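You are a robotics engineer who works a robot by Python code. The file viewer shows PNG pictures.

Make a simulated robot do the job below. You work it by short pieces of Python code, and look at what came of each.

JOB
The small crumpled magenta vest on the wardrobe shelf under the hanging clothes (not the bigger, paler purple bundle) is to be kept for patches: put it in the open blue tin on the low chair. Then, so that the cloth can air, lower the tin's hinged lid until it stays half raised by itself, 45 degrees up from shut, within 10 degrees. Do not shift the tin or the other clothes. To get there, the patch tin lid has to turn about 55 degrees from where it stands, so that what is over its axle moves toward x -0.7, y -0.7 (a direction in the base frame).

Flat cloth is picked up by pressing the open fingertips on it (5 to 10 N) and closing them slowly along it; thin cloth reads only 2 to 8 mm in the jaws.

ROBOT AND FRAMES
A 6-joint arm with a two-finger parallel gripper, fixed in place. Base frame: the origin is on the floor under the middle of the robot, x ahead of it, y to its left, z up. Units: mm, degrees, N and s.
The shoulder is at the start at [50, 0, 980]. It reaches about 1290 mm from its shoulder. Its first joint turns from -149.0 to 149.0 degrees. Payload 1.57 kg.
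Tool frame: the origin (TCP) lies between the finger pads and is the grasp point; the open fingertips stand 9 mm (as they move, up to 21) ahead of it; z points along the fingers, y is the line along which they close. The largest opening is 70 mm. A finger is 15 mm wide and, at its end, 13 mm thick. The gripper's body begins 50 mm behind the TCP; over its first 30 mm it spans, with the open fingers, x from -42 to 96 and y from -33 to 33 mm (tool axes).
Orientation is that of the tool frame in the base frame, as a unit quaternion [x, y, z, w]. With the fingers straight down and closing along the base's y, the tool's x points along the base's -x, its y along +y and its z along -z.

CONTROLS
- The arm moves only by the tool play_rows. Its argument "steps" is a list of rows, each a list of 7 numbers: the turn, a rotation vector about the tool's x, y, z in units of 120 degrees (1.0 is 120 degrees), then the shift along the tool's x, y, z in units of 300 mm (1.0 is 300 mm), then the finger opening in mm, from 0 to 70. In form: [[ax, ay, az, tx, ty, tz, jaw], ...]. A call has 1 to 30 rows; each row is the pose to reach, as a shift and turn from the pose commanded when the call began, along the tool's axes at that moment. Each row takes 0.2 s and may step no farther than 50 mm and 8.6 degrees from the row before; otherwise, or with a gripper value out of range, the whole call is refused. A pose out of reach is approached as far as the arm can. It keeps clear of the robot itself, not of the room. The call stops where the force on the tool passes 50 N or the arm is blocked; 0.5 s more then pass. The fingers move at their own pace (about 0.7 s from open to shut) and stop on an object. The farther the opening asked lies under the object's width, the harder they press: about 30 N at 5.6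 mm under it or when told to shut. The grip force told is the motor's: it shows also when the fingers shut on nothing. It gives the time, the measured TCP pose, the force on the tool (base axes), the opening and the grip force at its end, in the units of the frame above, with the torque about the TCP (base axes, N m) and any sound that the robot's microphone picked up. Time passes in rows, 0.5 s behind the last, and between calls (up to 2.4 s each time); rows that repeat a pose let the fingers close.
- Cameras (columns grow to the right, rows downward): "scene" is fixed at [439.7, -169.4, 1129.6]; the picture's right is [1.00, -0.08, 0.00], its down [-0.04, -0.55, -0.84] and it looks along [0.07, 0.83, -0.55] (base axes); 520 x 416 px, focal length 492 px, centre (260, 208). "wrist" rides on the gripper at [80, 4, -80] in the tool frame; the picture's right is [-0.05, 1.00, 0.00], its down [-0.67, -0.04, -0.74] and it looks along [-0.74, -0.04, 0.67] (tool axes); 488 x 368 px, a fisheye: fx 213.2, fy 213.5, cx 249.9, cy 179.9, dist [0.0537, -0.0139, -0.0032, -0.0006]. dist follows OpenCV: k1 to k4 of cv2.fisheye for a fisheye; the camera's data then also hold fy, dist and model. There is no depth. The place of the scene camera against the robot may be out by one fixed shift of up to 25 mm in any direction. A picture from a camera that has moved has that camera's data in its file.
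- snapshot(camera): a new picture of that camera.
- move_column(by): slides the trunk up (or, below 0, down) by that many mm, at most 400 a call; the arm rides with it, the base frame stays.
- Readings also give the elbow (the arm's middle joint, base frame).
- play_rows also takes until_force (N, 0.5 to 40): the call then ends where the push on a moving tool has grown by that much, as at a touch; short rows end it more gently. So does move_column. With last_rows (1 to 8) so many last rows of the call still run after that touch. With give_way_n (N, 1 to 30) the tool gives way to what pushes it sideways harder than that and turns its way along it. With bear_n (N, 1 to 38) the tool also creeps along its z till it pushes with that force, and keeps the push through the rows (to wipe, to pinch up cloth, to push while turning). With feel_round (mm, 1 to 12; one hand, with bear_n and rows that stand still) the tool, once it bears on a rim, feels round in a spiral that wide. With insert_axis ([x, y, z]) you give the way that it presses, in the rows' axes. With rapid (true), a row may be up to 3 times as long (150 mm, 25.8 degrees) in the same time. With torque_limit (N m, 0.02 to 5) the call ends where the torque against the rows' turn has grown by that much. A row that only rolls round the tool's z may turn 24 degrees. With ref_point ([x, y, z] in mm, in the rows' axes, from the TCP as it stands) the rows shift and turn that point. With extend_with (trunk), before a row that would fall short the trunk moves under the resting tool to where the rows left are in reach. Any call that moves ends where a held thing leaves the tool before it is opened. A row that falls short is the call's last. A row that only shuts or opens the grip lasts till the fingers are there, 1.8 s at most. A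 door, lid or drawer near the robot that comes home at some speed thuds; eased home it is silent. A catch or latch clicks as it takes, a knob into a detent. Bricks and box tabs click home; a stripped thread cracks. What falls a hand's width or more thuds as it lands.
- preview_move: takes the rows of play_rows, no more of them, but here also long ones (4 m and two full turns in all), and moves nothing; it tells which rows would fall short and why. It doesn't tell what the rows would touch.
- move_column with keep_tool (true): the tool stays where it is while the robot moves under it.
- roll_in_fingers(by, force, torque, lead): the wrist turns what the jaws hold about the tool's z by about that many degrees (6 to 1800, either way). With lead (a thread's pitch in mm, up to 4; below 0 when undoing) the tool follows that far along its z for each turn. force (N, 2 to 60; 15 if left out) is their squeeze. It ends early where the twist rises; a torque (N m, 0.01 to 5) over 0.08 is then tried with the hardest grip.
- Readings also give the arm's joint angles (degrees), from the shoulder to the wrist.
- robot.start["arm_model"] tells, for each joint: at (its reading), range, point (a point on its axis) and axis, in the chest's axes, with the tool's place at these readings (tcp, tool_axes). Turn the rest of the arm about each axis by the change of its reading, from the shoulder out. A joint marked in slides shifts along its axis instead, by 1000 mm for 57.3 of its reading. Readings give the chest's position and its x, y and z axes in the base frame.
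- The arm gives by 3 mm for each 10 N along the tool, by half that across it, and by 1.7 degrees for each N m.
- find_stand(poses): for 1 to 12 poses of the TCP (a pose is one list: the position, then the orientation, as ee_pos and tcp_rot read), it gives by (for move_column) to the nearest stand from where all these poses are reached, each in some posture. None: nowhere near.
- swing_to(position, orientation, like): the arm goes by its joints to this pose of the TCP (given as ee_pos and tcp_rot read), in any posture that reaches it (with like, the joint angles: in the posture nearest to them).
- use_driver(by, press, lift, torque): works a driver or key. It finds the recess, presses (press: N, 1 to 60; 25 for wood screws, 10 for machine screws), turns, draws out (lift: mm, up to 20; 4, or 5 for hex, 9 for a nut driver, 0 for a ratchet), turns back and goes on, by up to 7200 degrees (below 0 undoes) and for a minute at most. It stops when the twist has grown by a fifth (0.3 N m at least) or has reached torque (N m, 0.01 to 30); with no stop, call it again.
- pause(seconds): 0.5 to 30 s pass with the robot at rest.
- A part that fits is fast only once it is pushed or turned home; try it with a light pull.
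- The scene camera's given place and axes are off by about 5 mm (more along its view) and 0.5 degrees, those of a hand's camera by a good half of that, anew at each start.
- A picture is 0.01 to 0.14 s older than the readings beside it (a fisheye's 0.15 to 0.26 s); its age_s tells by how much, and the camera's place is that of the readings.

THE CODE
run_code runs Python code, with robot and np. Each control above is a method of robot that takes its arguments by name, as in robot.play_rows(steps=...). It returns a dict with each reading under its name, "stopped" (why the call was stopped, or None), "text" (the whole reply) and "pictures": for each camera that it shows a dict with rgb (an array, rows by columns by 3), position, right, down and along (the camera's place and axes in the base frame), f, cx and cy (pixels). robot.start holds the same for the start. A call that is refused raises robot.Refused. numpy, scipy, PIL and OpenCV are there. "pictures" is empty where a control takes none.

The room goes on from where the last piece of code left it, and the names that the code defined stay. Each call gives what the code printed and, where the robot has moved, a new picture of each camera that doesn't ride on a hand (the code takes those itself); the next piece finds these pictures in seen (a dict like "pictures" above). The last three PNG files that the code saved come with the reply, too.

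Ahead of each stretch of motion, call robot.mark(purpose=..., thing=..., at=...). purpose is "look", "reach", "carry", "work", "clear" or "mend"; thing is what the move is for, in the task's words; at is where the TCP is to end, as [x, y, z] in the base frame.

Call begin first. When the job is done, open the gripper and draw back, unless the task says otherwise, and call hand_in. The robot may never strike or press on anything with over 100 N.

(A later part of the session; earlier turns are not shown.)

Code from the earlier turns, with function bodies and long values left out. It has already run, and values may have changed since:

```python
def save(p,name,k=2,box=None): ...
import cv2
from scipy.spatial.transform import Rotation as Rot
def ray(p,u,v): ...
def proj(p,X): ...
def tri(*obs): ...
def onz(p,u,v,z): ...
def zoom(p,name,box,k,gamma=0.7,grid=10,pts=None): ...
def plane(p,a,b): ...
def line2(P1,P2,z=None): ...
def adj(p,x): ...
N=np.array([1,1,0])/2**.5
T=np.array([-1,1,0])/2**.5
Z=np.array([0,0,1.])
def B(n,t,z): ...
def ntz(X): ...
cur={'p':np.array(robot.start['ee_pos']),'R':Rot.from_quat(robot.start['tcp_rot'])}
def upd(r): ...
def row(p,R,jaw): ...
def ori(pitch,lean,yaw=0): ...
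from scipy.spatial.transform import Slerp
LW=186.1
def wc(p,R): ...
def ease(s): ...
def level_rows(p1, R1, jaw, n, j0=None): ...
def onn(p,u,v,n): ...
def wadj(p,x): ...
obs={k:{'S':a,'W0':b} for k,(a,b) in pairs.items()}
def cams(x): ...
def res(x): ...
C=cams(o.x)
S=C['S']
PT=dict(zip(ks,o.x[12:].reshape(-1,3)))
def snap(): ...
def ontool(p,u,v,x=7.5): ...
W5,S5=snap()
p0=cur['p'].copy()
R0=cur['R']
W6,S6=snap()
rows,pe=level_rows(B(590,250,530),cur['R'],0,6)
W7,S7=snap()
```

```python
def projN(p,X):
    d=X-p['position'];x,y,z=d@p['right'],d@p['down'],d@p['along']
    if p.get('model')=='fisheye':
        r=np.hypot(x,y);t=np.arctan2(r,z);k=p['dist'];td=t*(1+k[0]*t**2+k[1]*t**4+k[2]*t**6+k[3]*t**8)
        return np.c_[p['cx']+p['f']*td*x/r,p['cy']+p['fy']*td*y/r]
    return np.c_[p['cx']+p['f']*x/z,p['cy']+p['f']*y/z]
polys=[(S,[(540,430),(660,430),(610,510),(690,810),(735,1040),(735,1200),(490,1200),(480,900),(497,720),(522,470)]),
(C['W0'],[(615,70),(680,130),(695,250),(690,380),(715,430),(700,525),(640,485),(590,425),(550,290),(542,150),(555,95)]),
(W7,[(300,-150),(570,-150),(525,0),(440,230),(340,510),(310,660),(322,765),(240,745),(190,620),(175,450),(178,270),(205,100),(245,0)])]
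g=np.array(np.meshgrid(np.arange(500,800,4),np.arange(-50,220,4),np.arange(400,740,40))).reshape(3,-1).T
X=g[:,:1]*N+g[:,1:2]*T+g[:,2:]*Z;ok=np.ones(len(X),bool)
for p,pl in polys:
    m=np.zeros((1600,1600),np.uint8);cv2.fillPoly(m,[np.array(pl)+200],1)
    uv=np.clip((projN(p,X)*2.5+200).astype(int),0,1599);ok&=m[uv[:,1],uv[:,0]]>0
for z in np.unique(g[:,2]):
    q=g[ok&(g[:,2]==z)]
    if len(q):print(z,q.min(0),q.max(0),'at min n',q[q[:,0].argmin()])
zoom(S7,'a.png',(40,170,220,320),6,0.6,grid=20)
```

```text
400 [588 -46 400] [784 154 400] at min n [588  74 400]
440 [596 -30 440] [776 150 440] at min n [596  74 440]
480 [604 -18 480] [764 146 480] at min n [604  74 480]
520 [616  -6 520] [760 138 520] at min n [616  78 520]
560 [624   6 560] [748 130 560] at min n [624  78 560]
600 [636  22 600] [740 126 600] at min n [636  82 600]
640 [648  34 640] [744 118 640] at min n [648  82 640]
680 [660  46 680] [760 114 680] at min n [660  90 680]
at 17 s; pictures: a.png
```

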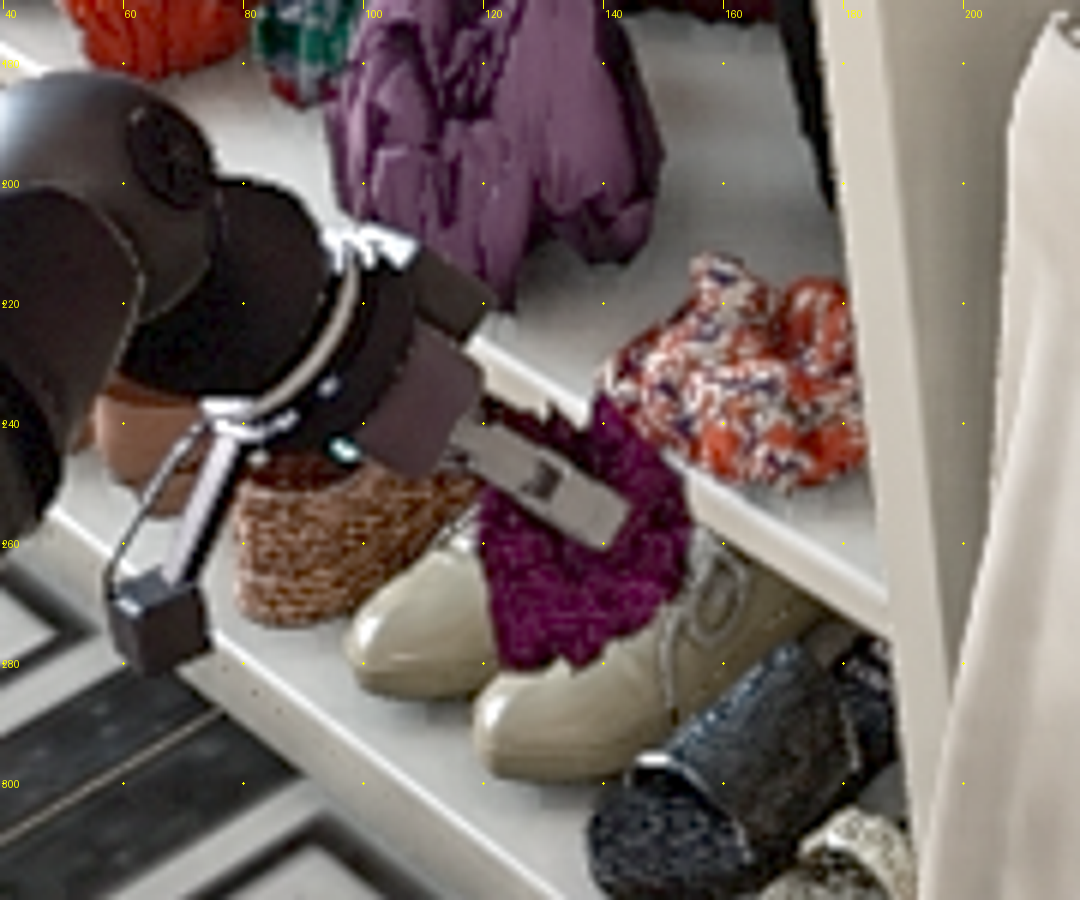

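```python
def ony(p,u,v):
    o_,d_=ray(p,u,v);ax=cur['R'].apply([0,1,0]);return cur['R'].inv().apply(o_+d_*((0-(o_-cur['p'])@ax)/(d_@ax))-cur['p'])
sil=np.array([ony(S7,*uv) for uv in((120,237),(140,235),(153,248),(155,258),(151,270),(138,281),(123,281),(119,260))]);print(sil)
print('cam',[ony(S7,*uv) for uv in((64,282),(74,276),(58,268))])
for pt in(0,18,25,35):
    Rr=Rot.from_euler('z',-90,degrees=True)*ori(pt,0)
    q=np.array([ntz(Rr.apply(s)) for s in sil]);print(pt,q.min(0),q.max(0),'cam',[ntz(Rr.apply(c)) for c in([80,0,-58],[100,0,-75])])
```

```text
[[-10.6  -0.  -36. ]
 [-34.7  -0.    2.1]
 [-27.8   0.   47.3]
 [-13.3   0.   65.2]
 [ 11.1   0.   72.1]
 [ 42.7   0.   56.9]
 [ 56.7   0.   24.1]
 [ 26.6  -0.  -10.2]]
cam [array([106.3,  -0. , -87.7]), array([ 89.8,  -0. , -76.8]), array([  90.1,    0. , -112.8])]
0 [ -0.  -34.7 -72.1] [ 0.  56.7 36. ] cam [array([-0., 80., 58.]), array([ -0., 100.,  75.])]
18 [ -0.  -41.1 -72. ] [ 0.  46.5 37.5] cam [array([-0. , 94. , 30.4]), array([ -0. , 118.3,  40.4])]
25 [ -0.  -45.2 -70. ] [ 0.  41.2 37.1] cam [array([-0. , 97. , 18.8]), array([ -0. , 122.3,  25.7])]
35 [ -0.  -49.9 -71.1] [ 0.  32.6 35.6] cam [array([-0. , 98.8,  1.6]), array([ -0. , 124.9,   4.1])]
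at 17 s; pictures: none, as the robot has not moved
```

```python
from scipy.interpolate import CubicSpline,PchipInterpolator
from scipy.spatial import cKDTree
obst=np.r_[X[ok&(g[:,2]>=500)],[B(n,t,z) for n in range(700,1140,15) for t in(35,70,110) for z in range(440,720,15)],[B(n,t,z) for n in range(685,1100,15) for t in(170,200) for z in range(440,1000,15)]]
kd=cKDTree(obst)
hand=np.r_[sil,[[106,0,-88],[90,0,-75],[-45,30,-55],[-45,-30,-55],[-50,0,-100],[0,40,-110],[0,-40,-110],[0,50,-186],[0,-50,-186],[50,0,-186],[-50,0,-186]]]
R2=Rot.from_euler('z',-90,degrees=True)*ori(15,0)
def carry(p0,R0,n=22):
    w0=wc(p0,R0);w1=wc(B(846,-212,0),R2)
    pol=lambda w:(np.degrees(np.arctan2(w[1],w[0]-50)),np.hypot(w[0]-50,w[1]))
    a0,r0=pol(w0);a1,r1=pol(w1)
    fa=PchipInterpolator([0,.25,.5,.75,1],[a0,66,48,37.5,a1]);fr=PchipInterpolator([0,.25,.5,.75,1],[r0,505,535,660,r1])
    sl=Slerp([0,1],Rot.concatenate([R0,R2]));out=[]
    for i in range(1,n+1):
        s=0.75*ease(i/n)+0.25*i/n;R=sl(min(1,np.interp(s,[0,.3,.9,1],[0,.4,1,1])));a=np.radians(fa(s))
        out.append((np.array([50+fr(s)*np.cos(a),fr(s)*np.sin(a),w0[2]])+LW*R.apply([0,0,1]),R))
    return out
pp=cur['p']+[0,0,124];pl=carry(pp,cur['R']);last=(pp,cur['R'])
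for p,R in pl:
    print(ntz(p),'clear %.0f'%kd.query(p+R.apply(hand))[0].min(),'step %.0f %.1f'%(np.linalg.norm(p-last[0]),np.degrees((last[1].inv()*R).magnitude())));last=(p,R)
print(robot.preview_move(steps=[row(p,R,0) for p,R in carry(cur['p'],cur['R'])])['text'])
```

```text
[589.8 237.8 654.6] clear 56 step 11 2.0
[587.8 221.7 653.7] clear 50 step 16 3.0
[585.7 200.8 652.5] clear 52 step 21 4.0
[583.7 176.1 651.1] clear 55 step 25 4.8
[582.4 148.3 649.3] clear 42 step 28 5.6
[582.4 118.1 647.2] clear 17 step 30 6.2
[584.5  86.3 644.9] clear 23 step 32 6.8
[590.5  49.4 642.6] clear 43 step 37 6.7
[599.9   8.1 640.6] clear 63 step 42 5.6
[608.7 -33.7 638.6] clear 84 step 43 5.8
[615.8 -69.7 636.6] clear 95 step 37 5.9
[ 628.6 -101.2  634.7] clear 102 step 34 5.9
[ 650.7 -132.7  632.9] clear 106 step 38 5.8
[ 676.5 -159.8  631.2] clear 99 step 38 5.6
[ 702.  -177.1  629.7] clear 93 step 31 5.4
[ 725.9 -185.1  628.3] clear 94 step 25 5.1
[ 749.8 -191.5  627.2] clear 101 step 25 4.7
[ 772.8 -196.6  626.3] clear 106 step 24 4.2
[ 796.7 -202.2  626. ] clear 112 step 25 1.0
[ 818.1 -206.9  626. ] clear 117 step 22 0.0
[ 834.9 -210.1  626. ] clear 120 step 17 0.0
[ 846. -212.  626.] clear 122 step 11 0.0
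every row is in reach
at 17 s; pictures: scene
```

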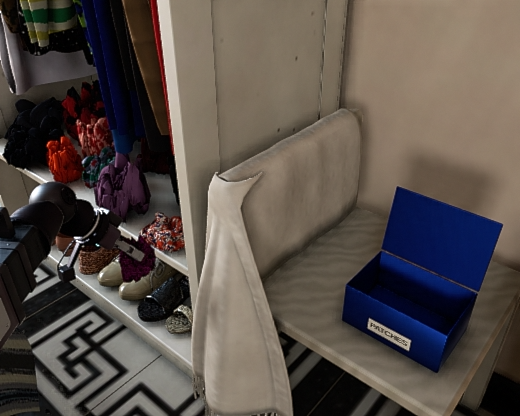

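```python
def carry(p0,R0,n=23):
    w0=wc(p0,R0);w1=wc(B(846,-212,0),R2)
    pol=lambda w:(np.degrees(np.arctan2(w[1],w[0]-50)),np.hypot(w[0]-50,w[1]))
    a0,r0=pol(w0);a1,r1=pol(w1)
    fa=PchipInterpolator([0,.25,.5,.75,1],[a0,67,49,38,a1]);fr=PchipInterpolator([0,.22,.45,.75,1],[r0,489,505,655,r1])
    sl=Slerp([0,1],Rot.concatenate([R0,R2]));out=[]
    for i in range(1,n+1):
        s=0.75*ease(i/n)+0.25*i/n;R=sl(min(1,np.interp(s,[0,.3,.9,1],[0,.47,1,1])));a=np.radians(fa(s))
        out.append((np.array([50+fr(s)*np.cos(a),fr(s)*np.sin(a),w0[2]])+LW*R.apply([0,0,1]),R))
    return out
pl=carry(pp,cur['R'])
cl=min(kd.query(p+R.apply(hand))[0].min() for p,R in pl);print(cl)
txt=robot.preview_move(steps=[row(p,R,0) for p,R in carry(cur['p'],cur['R'])])['text'];print(txt)
assert cl>30 and 'every row' in txt
r=upd(robot.move_column(by=124))
r=upd(robot.play_rows(steps=[row(p,R,0) for p,R in carry(cur['p'],cur['R'])]))
W8,S8=snap();save(W8,'w.png',2.5)
```

```text
40.66901071773457
every row is in reach
{'stopped': None, 'clock': 18.4, 'ee_pos': [241.0, 592.7, 654.0], 'tcp_rot': [-0.39, 0.868, 0.039, 0.305], 'force': [-0.6, -0.1, -0.8], 'torque': [0.0, 0.01, 0.02], 'width': 20.2, 'finger_force': 27.4, 'joint angles': [-79.7, 0.0, 1.9, 1.9, -28.4, -67.1, 37.2], 'chest position': [0.6, -0.4, 805.9]} ntz [589.5 248.7 654. ]
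{'stopped': None, 'clock': 23.5, 'ee_pos': [748.3, 445.6, 625.4], 'tcp_rot': [0.382, 0.915, -0.047, 0.124], 'force': [-0.3, -0.3, -0.5], 'torque': [0.01, -0.02, -0.01], 'width': 20.2, 'finger_force': 26.9, 'joint angles': [-35.9, 0.0, 9.7, 9.7, -15.0, -87.2, 81.6], 'chest position': [-0.2, 0.3, 804.3]} ntz [ 844.2 -214.   625.4]
at 24 s; pictures: scene, w.png
```

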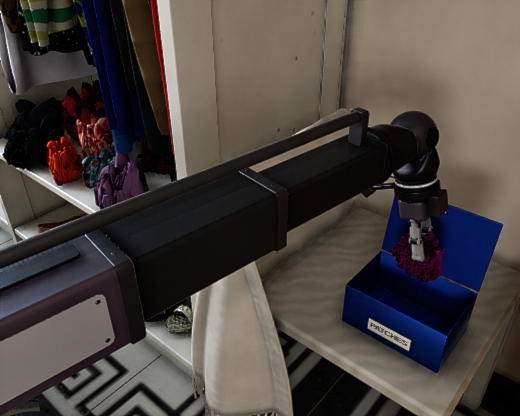

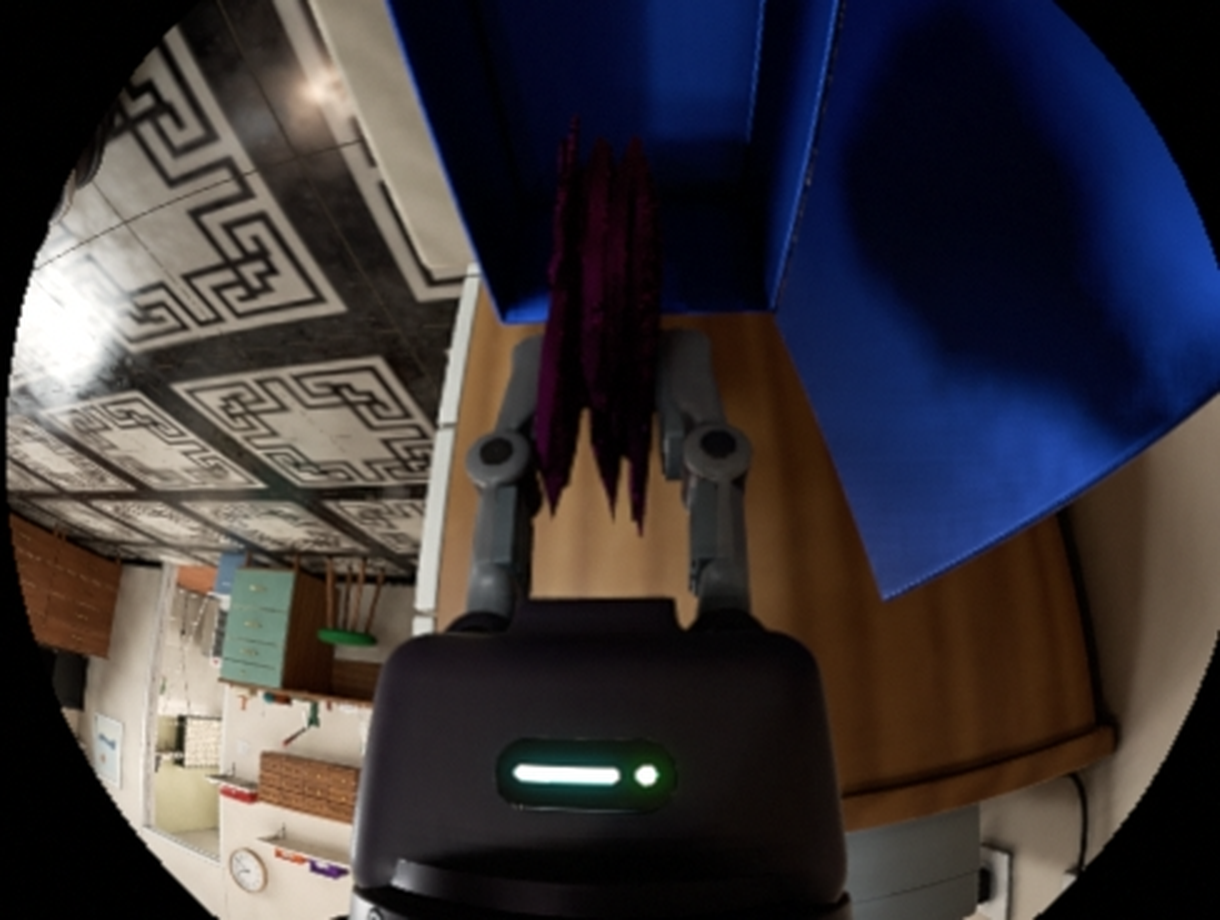

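```python
for k,uv in(('FRt',(201,129)),('BRt',(310,125)),('lidR',(353.5,240))):
    print(k,proj(W8,PT[k]),uv,ntz(tri((S,*obs[k]['S']),(W8,*uv))[0]),tri((S,*obs[k]['S']),(W8,*uv))[1])
print([ntz(onz(W8,u,v,521)) for u,v in((201,129),(155,2),(310,125),(333,2))])
```

```text
FRt [198.9 133.1] (201, 129) [ 785.4 -301.2  519.2] [1.1, 1.1]
BRt [305.4 126.3] (310, 125) [ 917.  -302.7  517.3] [1.1, 1.1]
lidR [349.1 238.1] (353.5, 240) [ 940.4 -304.   655.8] [2.4, 2.4]
[array([ 785.6, -297.7,  521. ]), array([ 784.4, -145.3,  521. ]), array([ 916.6, -299.7,  521. ]), array([ 913.9, -155.4,  521. ])]
at 24 s; pictures: none, as the robot has not moved
```

```python
r=upd(robot.move_column(by=-100))
r=upd(robot.move_column(by=-24,until_force=2))
print(r['text'])
W9,S9=snap();zoom(W9,'w.png',(100,0,400,260),4,0.6,grid=20)
```

```text
{'stopped': None, 'clock': 25.2, 'ee_pos': [749.2, 445.9, 523.9], 'tcp_rot': [0.382, 0.915, -0.047, 0.124], 'force': [0.0, -0.1, -0.6], 'torque': [0.01, 0.01, 0.03], 'width': 20.2, 'finger_force': 27.6, 'joint angles': [-35.9, 0.0, 9.7, 9.7, -15.0, -87.2, 81.6], 'chest position': [0.4, -0.0, 704.8]} ntz [ 845.1 -214.5  523.9]
{'stopped': 'the force on the tool changed by as much as was asked; the commanded pose is now the measured one', 'clock': 27.1, 'ee_pos': [747.7, 445.9, 507.9], 'tcp_rot': [0.382, 0.915, -0.047, 0.124], 'force': [0.0, 0.2, 0.3], 'torque': [-0.01, 0.0, -0.01], 'width': 20.2, 'finger_force': 27.3, 'joint angles': [-35.9, 0.0, 9.7, 9.7, -15.0, -87.2, 81.6], 'chest position': [-0.5, 0.9, 686.2]} ntz [ 844.  -213.4  507.9]
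clock: 27.1
ee_pos: [747.7, 445.9, 507.9]
tcp_rot: [0.382, 0.915, -0.047, 0.124]
force: [0.0, 0.2, 0.3]
torque: [-0.01, 0.0, -0.01]
width: 20.2
finger_force: 27.3
joint angles: [-35.9, 0.0, 9.7, 9.7, -15.0, -87.2, 81.6]
elbow: [632.3, 420.2, 688.4]
trunk travel left (down, up): [-182.0, 788.0]
chest position: [-0.5, 0.9, 686.2]
chest axes: [[1.0, 0.0, 0.0], [0.0, 1.0, -0.0001], [0.0, 0.0001, 1.0]]
stopped: the force on the tool changed by as much as was asked; the commanded pose is now the measured one
at 27 s; pictures: scene, w.png
```

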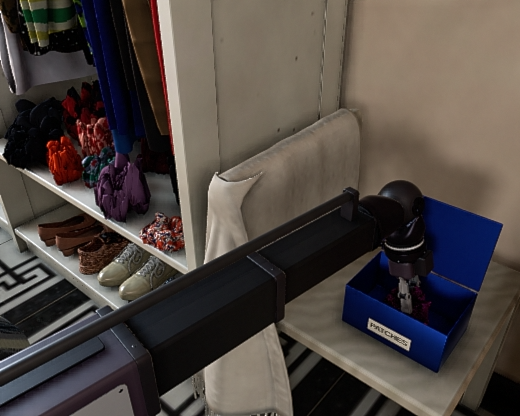

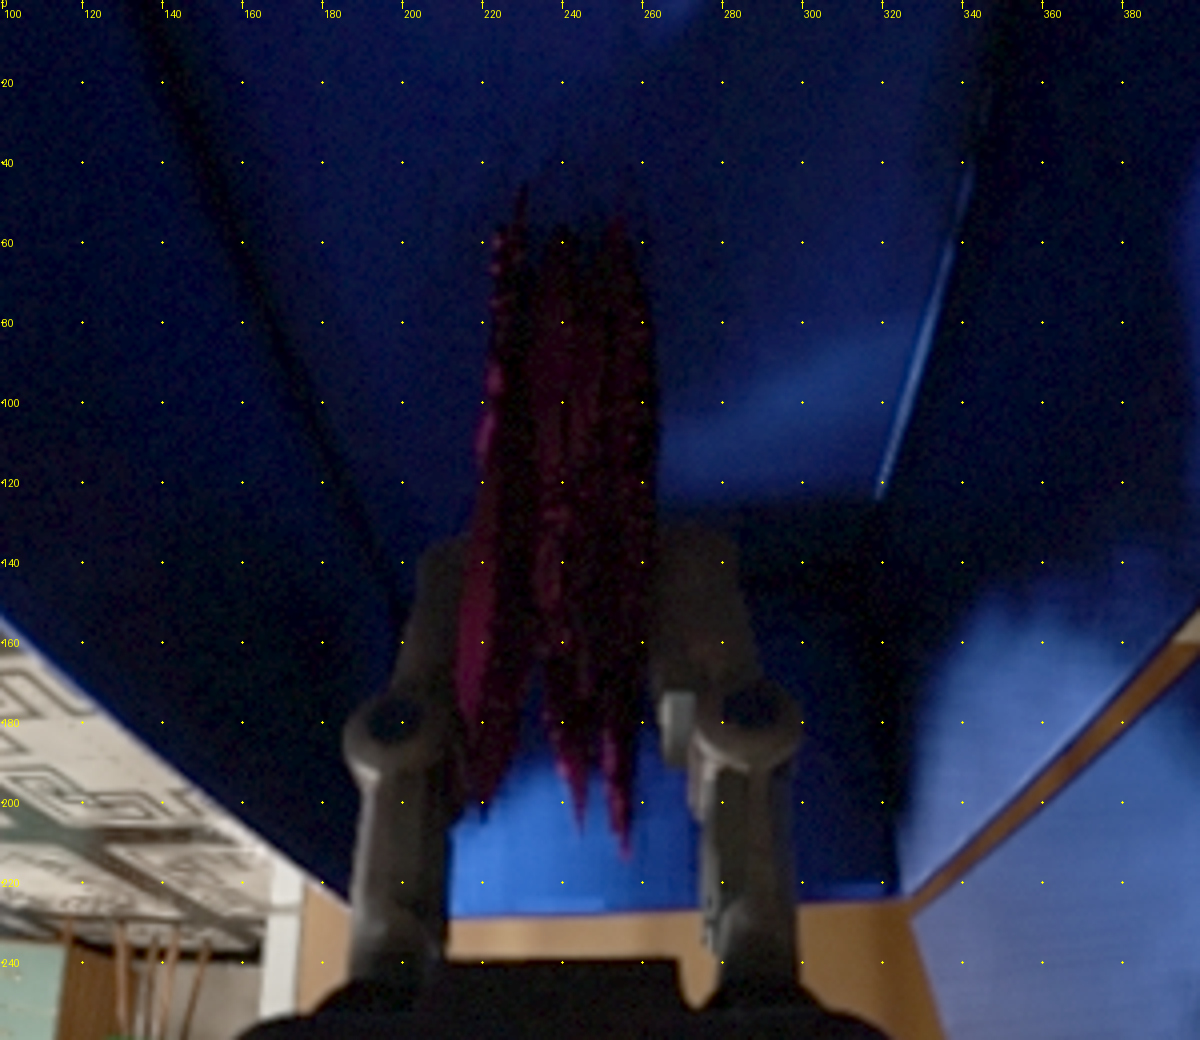

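```python
robot.mark(purpose='clear',thing='magenta vest',at=[float(v) for v in cur['p']+[0,0,124]])
r=upd(robot.play_rows(steps=[row(cur['p'],cur['R'],58)]))
r=upd(robot.move_column(by=124))
W10,S10=snap();zoom(W10,'w.png',(100,0,488,280),3,0.6,grid=20)
zoom(S10,'c.png',(330,175,520,385),6,0.55)
```

```text
{'stopped': None, 'clock': 27.8, 'ee_pos': [747.7, 445.9, 508.0], 'tcp_rot': [0.383, 0.914, -0.048, 0.123], 'force': [-0.7, 0.9, 0.4], 'torque': [-0.02, 0.04, 0.01], 'width': 58.0, 'finger_force': 0.0, 'joint angles': [-35.9, 0.0, 9.7, 9.7, -15.0, -87.3, 81.6], 'chest position': [-0.5, 0.8, 686.3]} ntz [ 844.  -213.4  508. ]
{'stopped': None, 'clock': 29.8, 'ee_pos': [746.4, 446.4, 629.7], 'tcp_rot': [0.383, 0.914, -0.048, 0.123], 'force': [1.2, -0.1, -0.6], 'torque': [0.02, 0.02, 0.0], 'width': 58.0, 'finger_force': 0.0, 'joint angles': [-35.9, 0.0, 9.7, 9.7, -15.0, -87.3, 81.6], 'chest position': [-0.0, -0.9, 809.4]} ntz [ 843.4 -212.1  629.7]
at 30 s; pictures: scene, w.png, c.png
```

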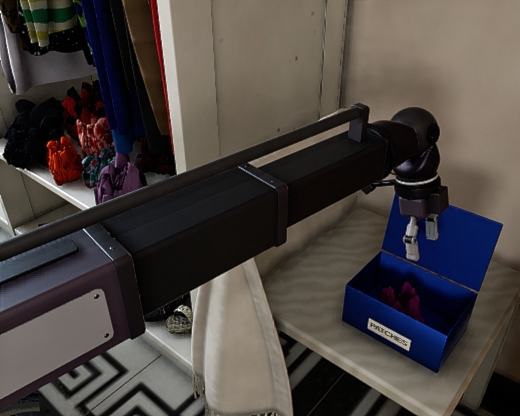

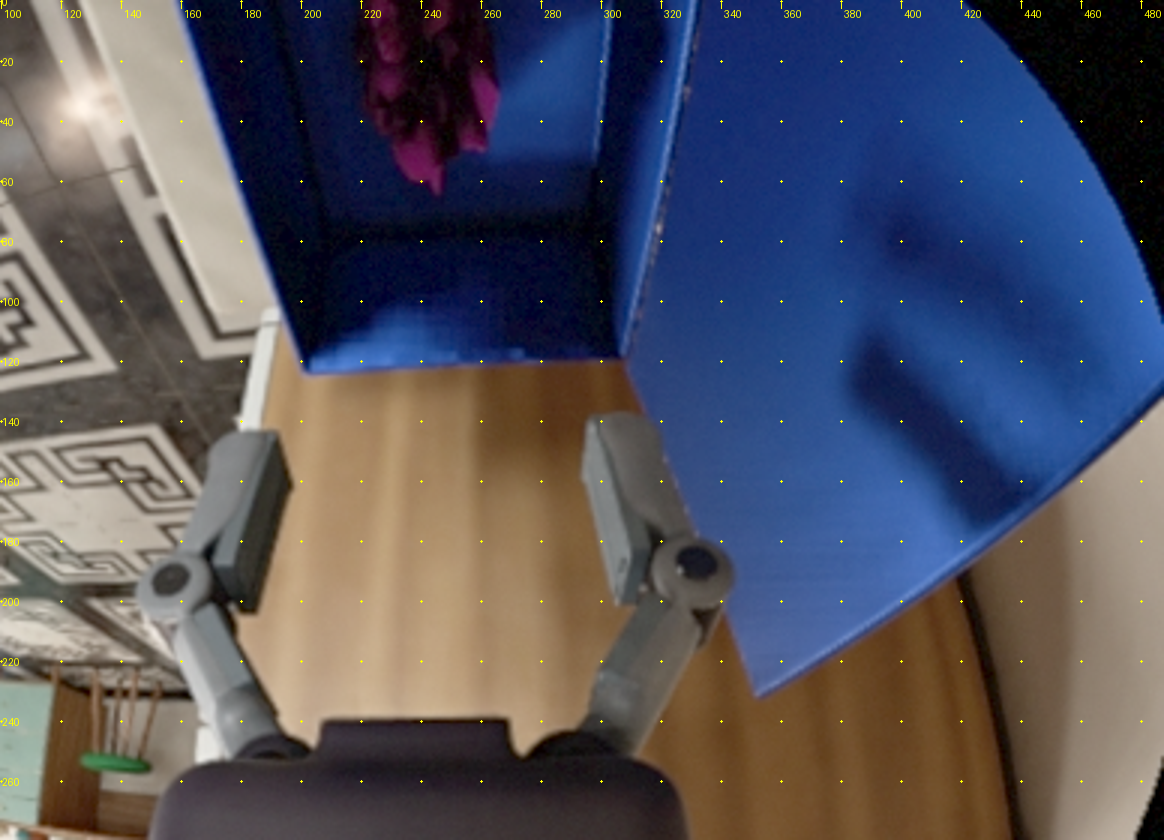

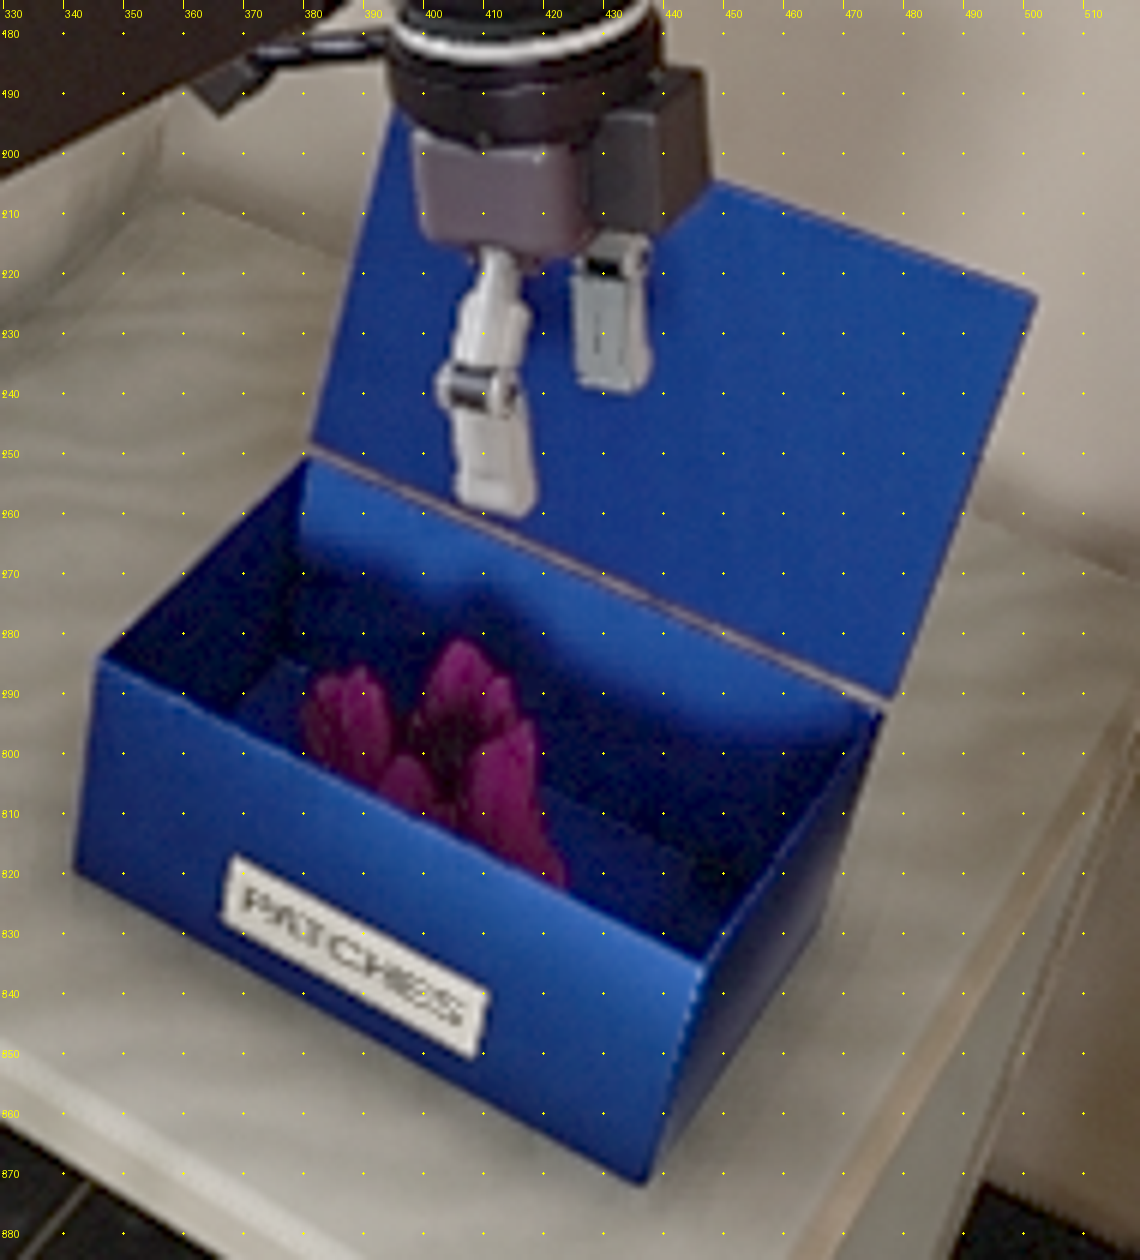

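```python
for nm,ob in dict(BRt=[(S,476.5,293),(W8,310,125),(W9,326,224.5),(W10,308.5,119)],lidlow=[(S,478,290.5),(W9,327,228),(W10,309,122)],lidR=[(S,502.5,223.5),(W8,353.5,240),(W10,352,231.5)],FRt=[(S,446.5,335),(W8,201,129),(W10,200.5,124.5)]).items():
    X_,e=tri(*ob);print(nm,ntz(X_),e)
def ont(p,u,v,t):
    o_,d_=ray(p,u,v);return o_+d_*((t-o_@T)/(d_@T))
print('scene only R',[ntz(ont(S,u,v,-303.5)) for u,v in((478,290.5),(502.5,223.5),(446.5,335),(476.5,293))])
print('scene only L',[ntz(ont(S,u,v,-116)) for u,v in((381,248),(396.5,185.5),(346,283.5),(381,250.5))])
for q in([7.5,-39,13.5],[-7.5,-39,13.5],[7.5,29,13.5],[-7.5,29,13.5]):print(q,proj(S,cur['p']+cur['R'].apply(q)))
print('top edge',[ntz(onn(W10,u,v,939)) for u,v in((352,231.5),(420,189),(486,127))])
print([ntz(v)*100 for v in cur['R'].as_matrix().T])
```

```text
BRt [ 915.9 -301.5  519.1] [2.0, 1.3, 3.1, 2.7]
lidlow [ 916.1 -302.2  523.3] [1.2, 2.2, 2.6]
lidR [ 940.8 -303.9  655.4] [2.3, 2.6, 0.6]
FRt [ 784.7 -300.5  518.8] [2.1, 0.2, 1.9]
scene only R [array([ 915.7, -303.5,  523.6]), array([ 943.3, -303.5,  651.2]), array([ 778.5, -303.5,  527.2]), array([ 909.5, -303.5,  522.2])]
scene only L [array([ 912.9, -116. ,  525.7]), array([ 936.9, -116. ,  655.8]), array([ 786.6, -116. ,  520.7]), array([ 914.8, -116. ,  518.4])]
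[7.5, -39, 13.5] [406.4 258.6]
[-7.5, -39, 13.5] [415.2 260.4]
[7.5, 29, 13.5] [425.1 239. ]
[-7.5, 29, 13.5] [433.7 240.4]
top edge [array([ 939. , -299. ,  655.8]), array([ 939. , -196.1,  658.1]), array([ 939. , -144.4,  656.6])]
[array([  0.9,  96.5, -26.2]), array([100. ,  -0.7,   0.6]), array([  0.4, -26.2, -96.5])]
at 30 s; pictures: none, as the robot has not moved
```

```python
ZW=wc(cur['p'],cur['R'])[2];print(ZW)
def side(th):return Rot.from_euler('z',-90,degrees=True)*ori(th,0)
def pose(n,th,t=-212):return B(n,t,ZW-LW*np.cos(np.radians(th))),side(th)
seq=[(845,18),(850,24),(860,31),(874,38),(892,45),(912,49.5),(934,51),(954,51),(967,48),(969,42),(967,37),(965,35)]
rows=[row(*pose(n,th),j) for (n,th),j in zip(seq,[45,30,15]+[0]*9)]
for n,th in seq:print(n,th,'tip low %.0f'%(ZW-207*np.cos(np.radians(th))-7.5*np.sin(np.radians(th))))
txt=robot.preview_move(steps=rows)['text'];print(txt);assert 'every row' in txt
robot.mark(purpose='reach',thing="tin's hinged lid",at=[float(v) for v in pose(*seq[-1])[0]])
r=upd(robot.play_rows(steps=rows))
W11,S11=snap();save(W11,'w.png',2.5);zoom(S11,'c.png',(330,130,520,385),5,0.55)
```

```text
809.3083084046511
845 18 tip low 610
850 24 tip low 617
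860 31 tip low 628
874 38 tip low 642
892 45 tip low 658
912 49.5 tip low 669
934 51 tip low 673
954 51 tip low 673
967 48 tip low 665
969 42 tip low 650
967 37 tip low 639
965 35 tip low 635
every row is in reach
{'stopped': None, 'clock': 32.6, 'ee_pos': [834.9, 531.5, 658.3], 'tcp_rot': [0.366, 0.881, -0.115, 0.278], 'force': [-0.5, -0.2, -0.3], 'torque': [-0.01, -0.02, -0.01], 'width': 0.0, 'finger_force': 24.5, 'joint angles': [-40.6, 0.0, 13.0, 13.0, -34.9, -87.4, 86.5], 'chest position': [-0.3, -1.1, 810.3]} ntz [ 966.2 -214.5  658.3]
at 33 s; pictures: scene, w.png, c.png
```

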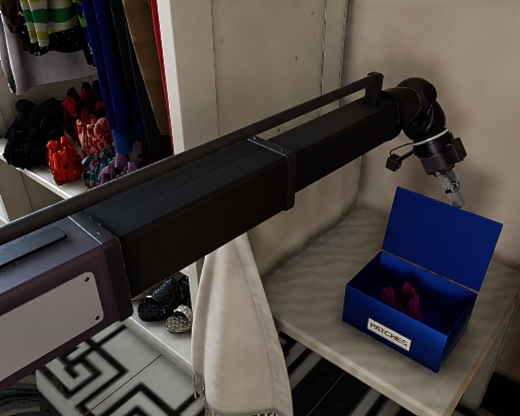

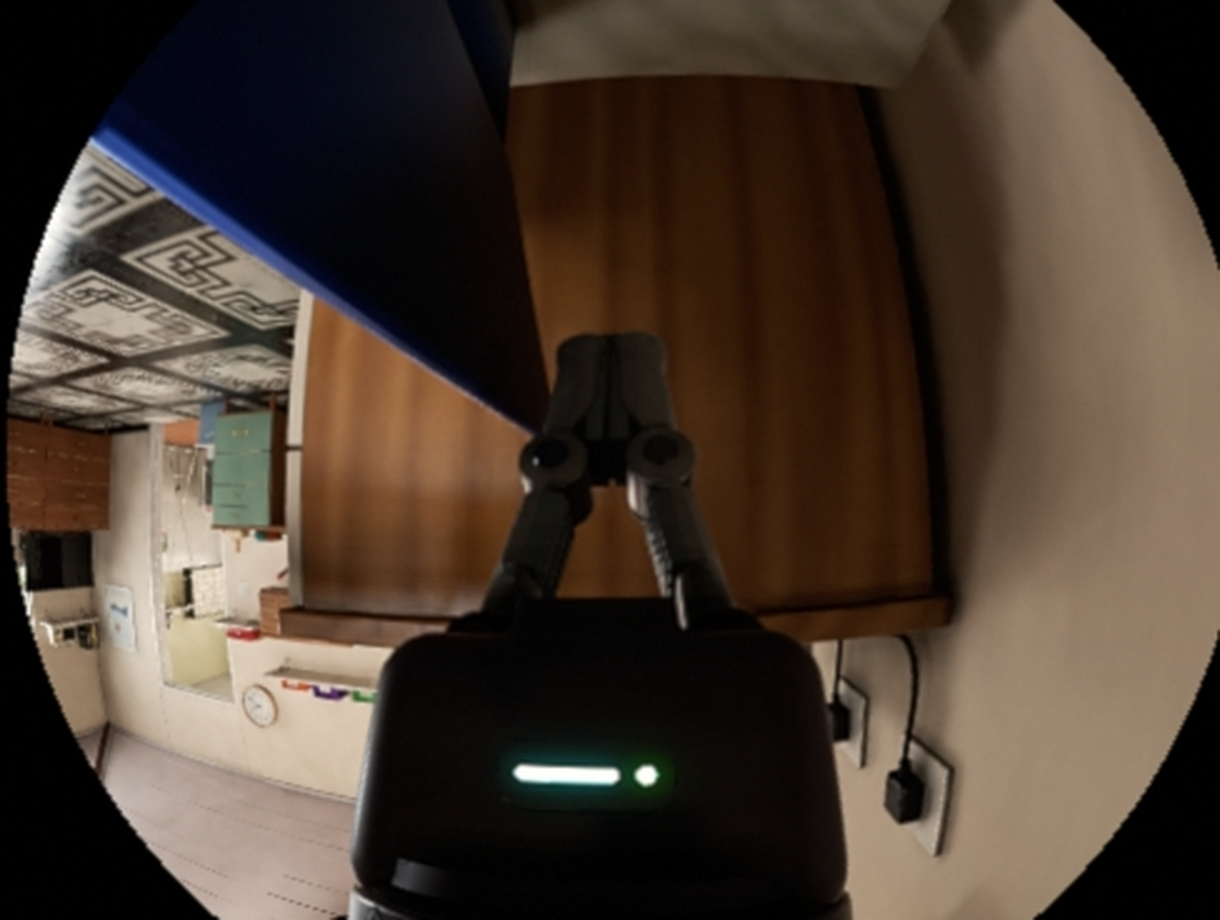

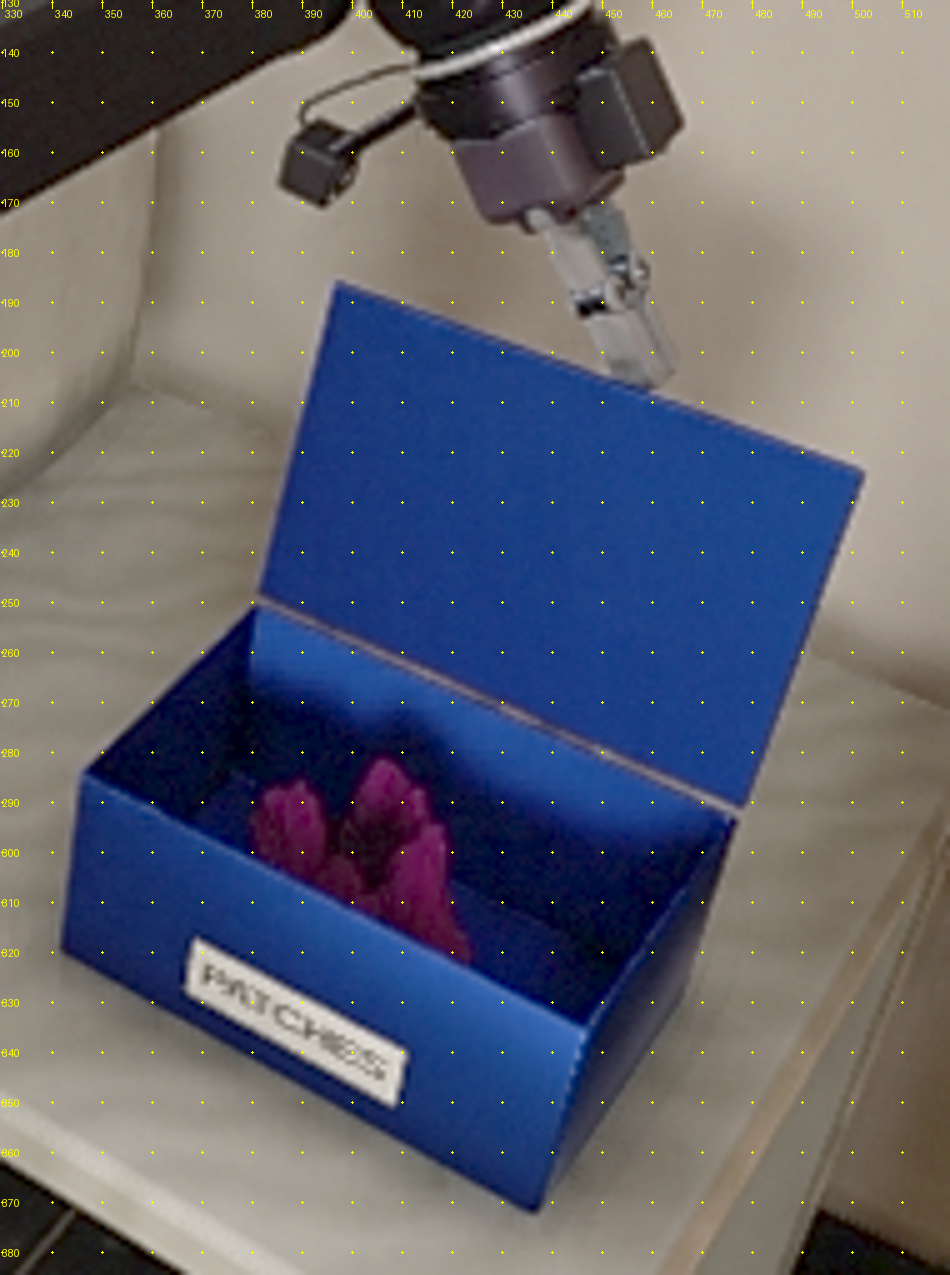

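```python
from scipy.optimize import brentq
ZW=wc(cur['p'],cur['R'])[2]
def lidpose(phi,rr=117):
    f=np.radians(phi);h=rr*np.sin(f)
    gfn=lambda th:ZW-205*np.cos(np.radians(th))-6*np.sin(np.radians(th))-522-h
    th=brentq(gfn,3,60) if gfn(3)<0 else 3
    hh=gfn(th)+h
    return 915-hh/np.tan(f)+2/np.sin(f)+11,th
for phi in(90,80,70,60,55,50,45):print(phi,lidpose(phi),lidpose(phi,119))
robot.mark(purpose='work',thing="tin's hinged lid",at=[float(v) for v in pose(*lidpose(45,119),t=-214)[0]])
seq=[(955,35),(943,35),(930,35),lidpose(85),lidpose(79),lidpose(73)]
r=upd(robot.play_rows(steps=[row(*pose(n,th,-214),0) for n,th in seq],until_force=6))
W12,S12=snap();save(W12,'w.png',2.5);zoom(S12,'c.png',(330,130,520,385),5,0.55)
```

```text
90 (np.float64(928.0), 34.81341487304588) (np.float64(928.0), 35.82200750166098)
80 (np.float64(907.7140164367406), 33.89364461387837) (np.float64(907.3667200814067), 34.91147435770957)
70 (np.float64(888.1119987758485), 31.0113706755377) (np.float64(887.4279584891972), 32.065877914731594)
60 (np.float64(869.8094010767585), 25.640978365720567) (np.float64(868.8094010767585), 26.80576073471301)
55 (np.float64(861.3331061244505), 21.534383845344028) (np.float64(860.1859532517487), 22.840667269213743)
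50 (np.float64(853.4046642453395), 15.548146695162654) (np.float64(852.1190890259664), 17.233343388826142)
45 (np.float64(845.127872136361), 3) (np.float64(844.6827201635471), 5.677608908620005)
{'stopped': None, 'clock': 35.9, 'ee_pos': [783.0, 479.7, 653.4], 'tcp_rot': [0.365, 0.889, -0.103, 0.258], 'force': [0.1, 0.7, -0.3], 'torque': [0.0, 0.02, 0.02], 'width': 0.0, 'finger_force': 24.7, 'joint angles': [-39.7, 0.0, 10.9, 10.9, -32.2, -86.7, 85.3], 'chest position': [-0.3, -1.2, 809.9]} ntz [ 892.9 -214.5  653.4]
at 36 s; pictures: scene, w.png, c.png
```

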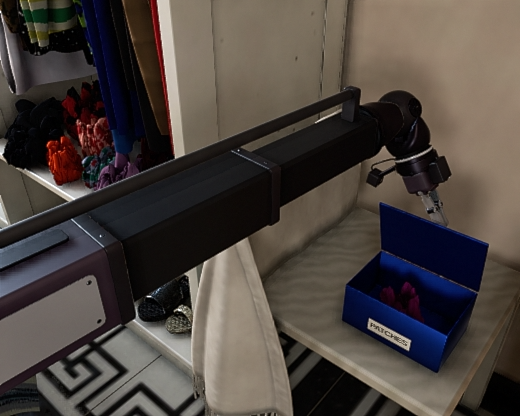

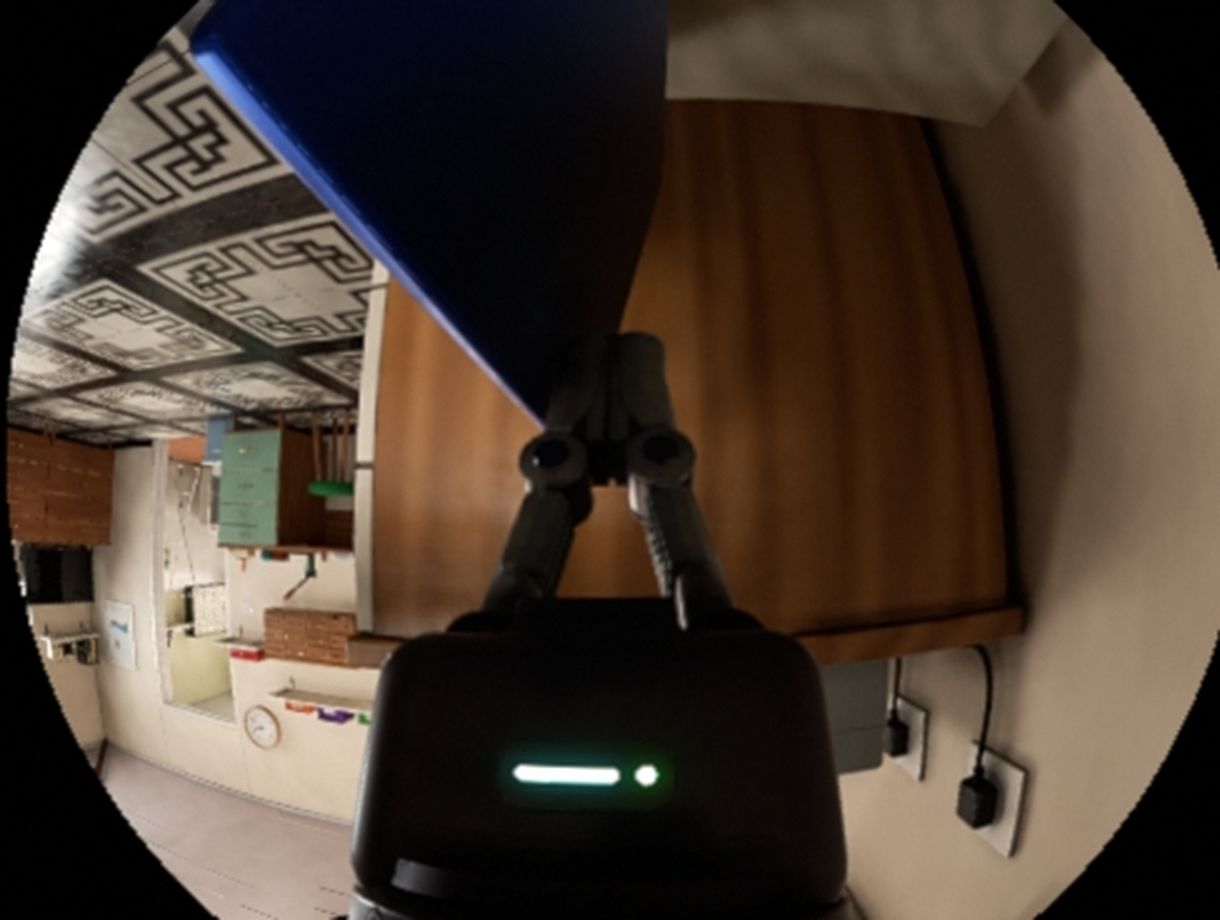

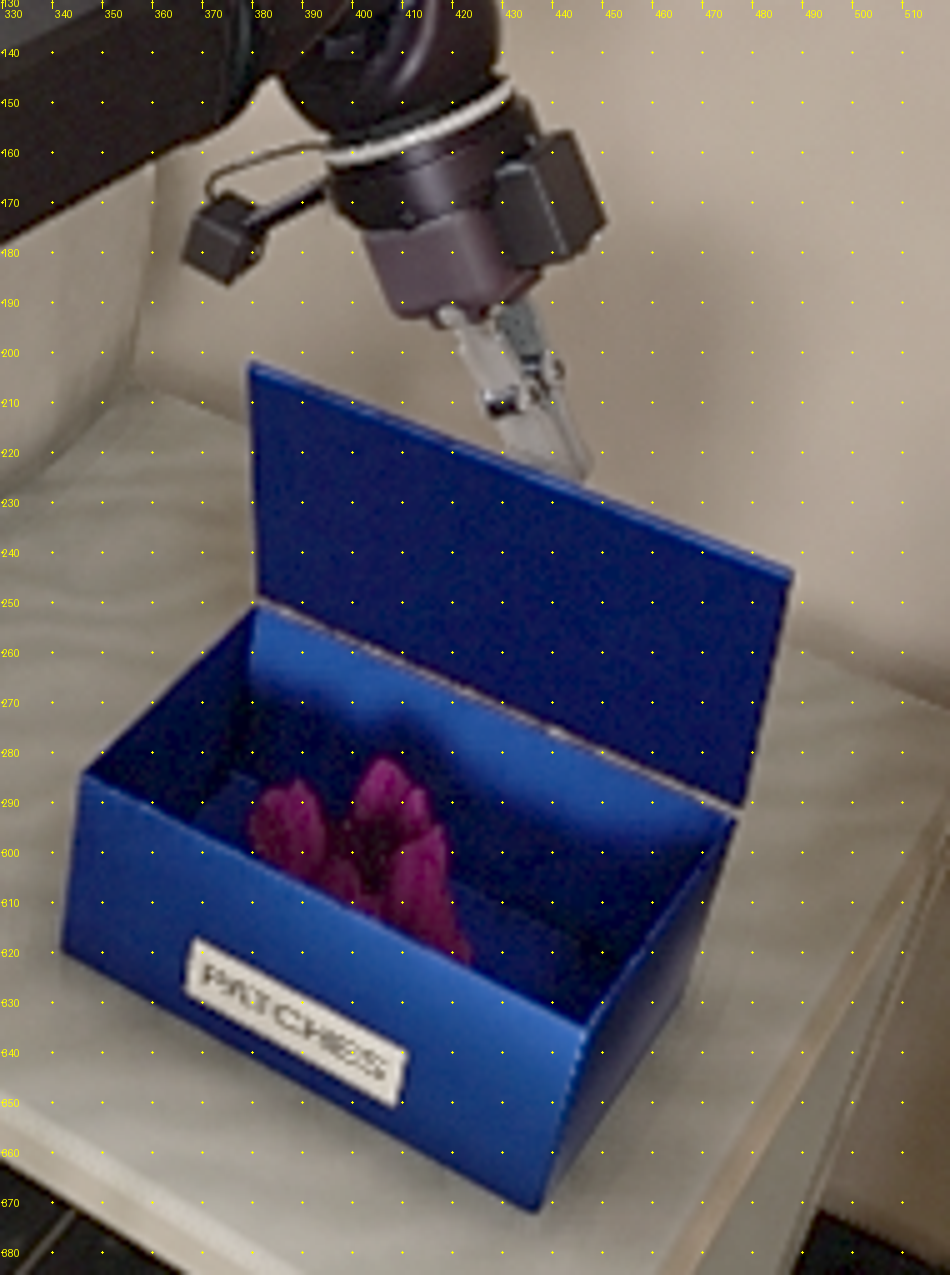

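```python
def lidang(uvL,uvR):
    out=[]
    for uv,t,hg in((uvL,-116,ont(S,381,249.5,-116)),(uvR,-303.5,ont(S,477.5,291.5,-303.5))):
        d=ntz(ont(S,*uv,t))-ntz(hg);out.append((round(np.degrees(np.arctan2(d[2],-d[0])),1),round(np.hypot(d[0],d[2]),1)))
    return out
print('start',lidang((396.5,185.5),(502.5,223.5)))
print('now',lidang((379.2,202.5),(488,244.5)))
for phi in(55,45,35):
    f=np.radians(phi);print(phi,[proj(S,B(914-133*np.cos(f),t,522+133*np.sin(f))) for t in(-116,-303.5)])
```

```text
start [(np.float64(99.7), np.float64(136.4)), (np.float64(102.8), np.float64(132.1))]
now [(np.float64(72.7), np.float64(134.3)), (np.float64(74.5), np.float64(127.2))]
55 [array([367.5, 220.3]), array([475.9, 264.9])]
45 [array([361.3, 231.9]), array([469.3, 278.3])]
35 [array([355.7, 244.1]), array([463. , 292.2])]
at 36 s; pictures: none, as the robot has not moved
```

```python
seq=[lidpose(p) for p in(68,63,58,54,50.5)]+[(849.0,11.0),(845.2,6.0)]
print(seq)
r=upd(robot.play_rows(steps=[row(*pose(n,th,-214),0) for n,th in seq],until_force=6))
W13,S13=snap();save(W13,'w.png',2.5);zoom(S13,'c.png',(330,175,520,385),6,0.55)
```

```text
[(np.float64(884.3280980556934), 30.16566197278179), (np.float64(875.1277640057417), 27.57803882957473), (np.float64(866.3578028914391), 24.150474767841906), (np.float64(859.7012614367801), 20.534954529809777), (np.float64(854.170782236679), 16.289523771805435), (849.0, 11.0), (845.2, 6.0)]
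{'stopped': None, 'clock': 38.6, 'ee_pos': [749.1, 447.5, 623.7], 'tcp_rot': [0.382, 0.923, -0.022, 0.048], 'force': [-0.5, 0.6, 0.0], 'torque': [0.0, -0.03, 0.0], 'width': 0.0, 'finger_force': 24.4, 'joint angles': [-34.0, 0.0, 9.9, 9.9, -6.0, -89.0, 79.0], 'chest position': [-0.4, -1.2, 809.9]} ntz [ 846.1 -213.3  623.7]
at 39 s; pictures: scene, w.png, c.png
```

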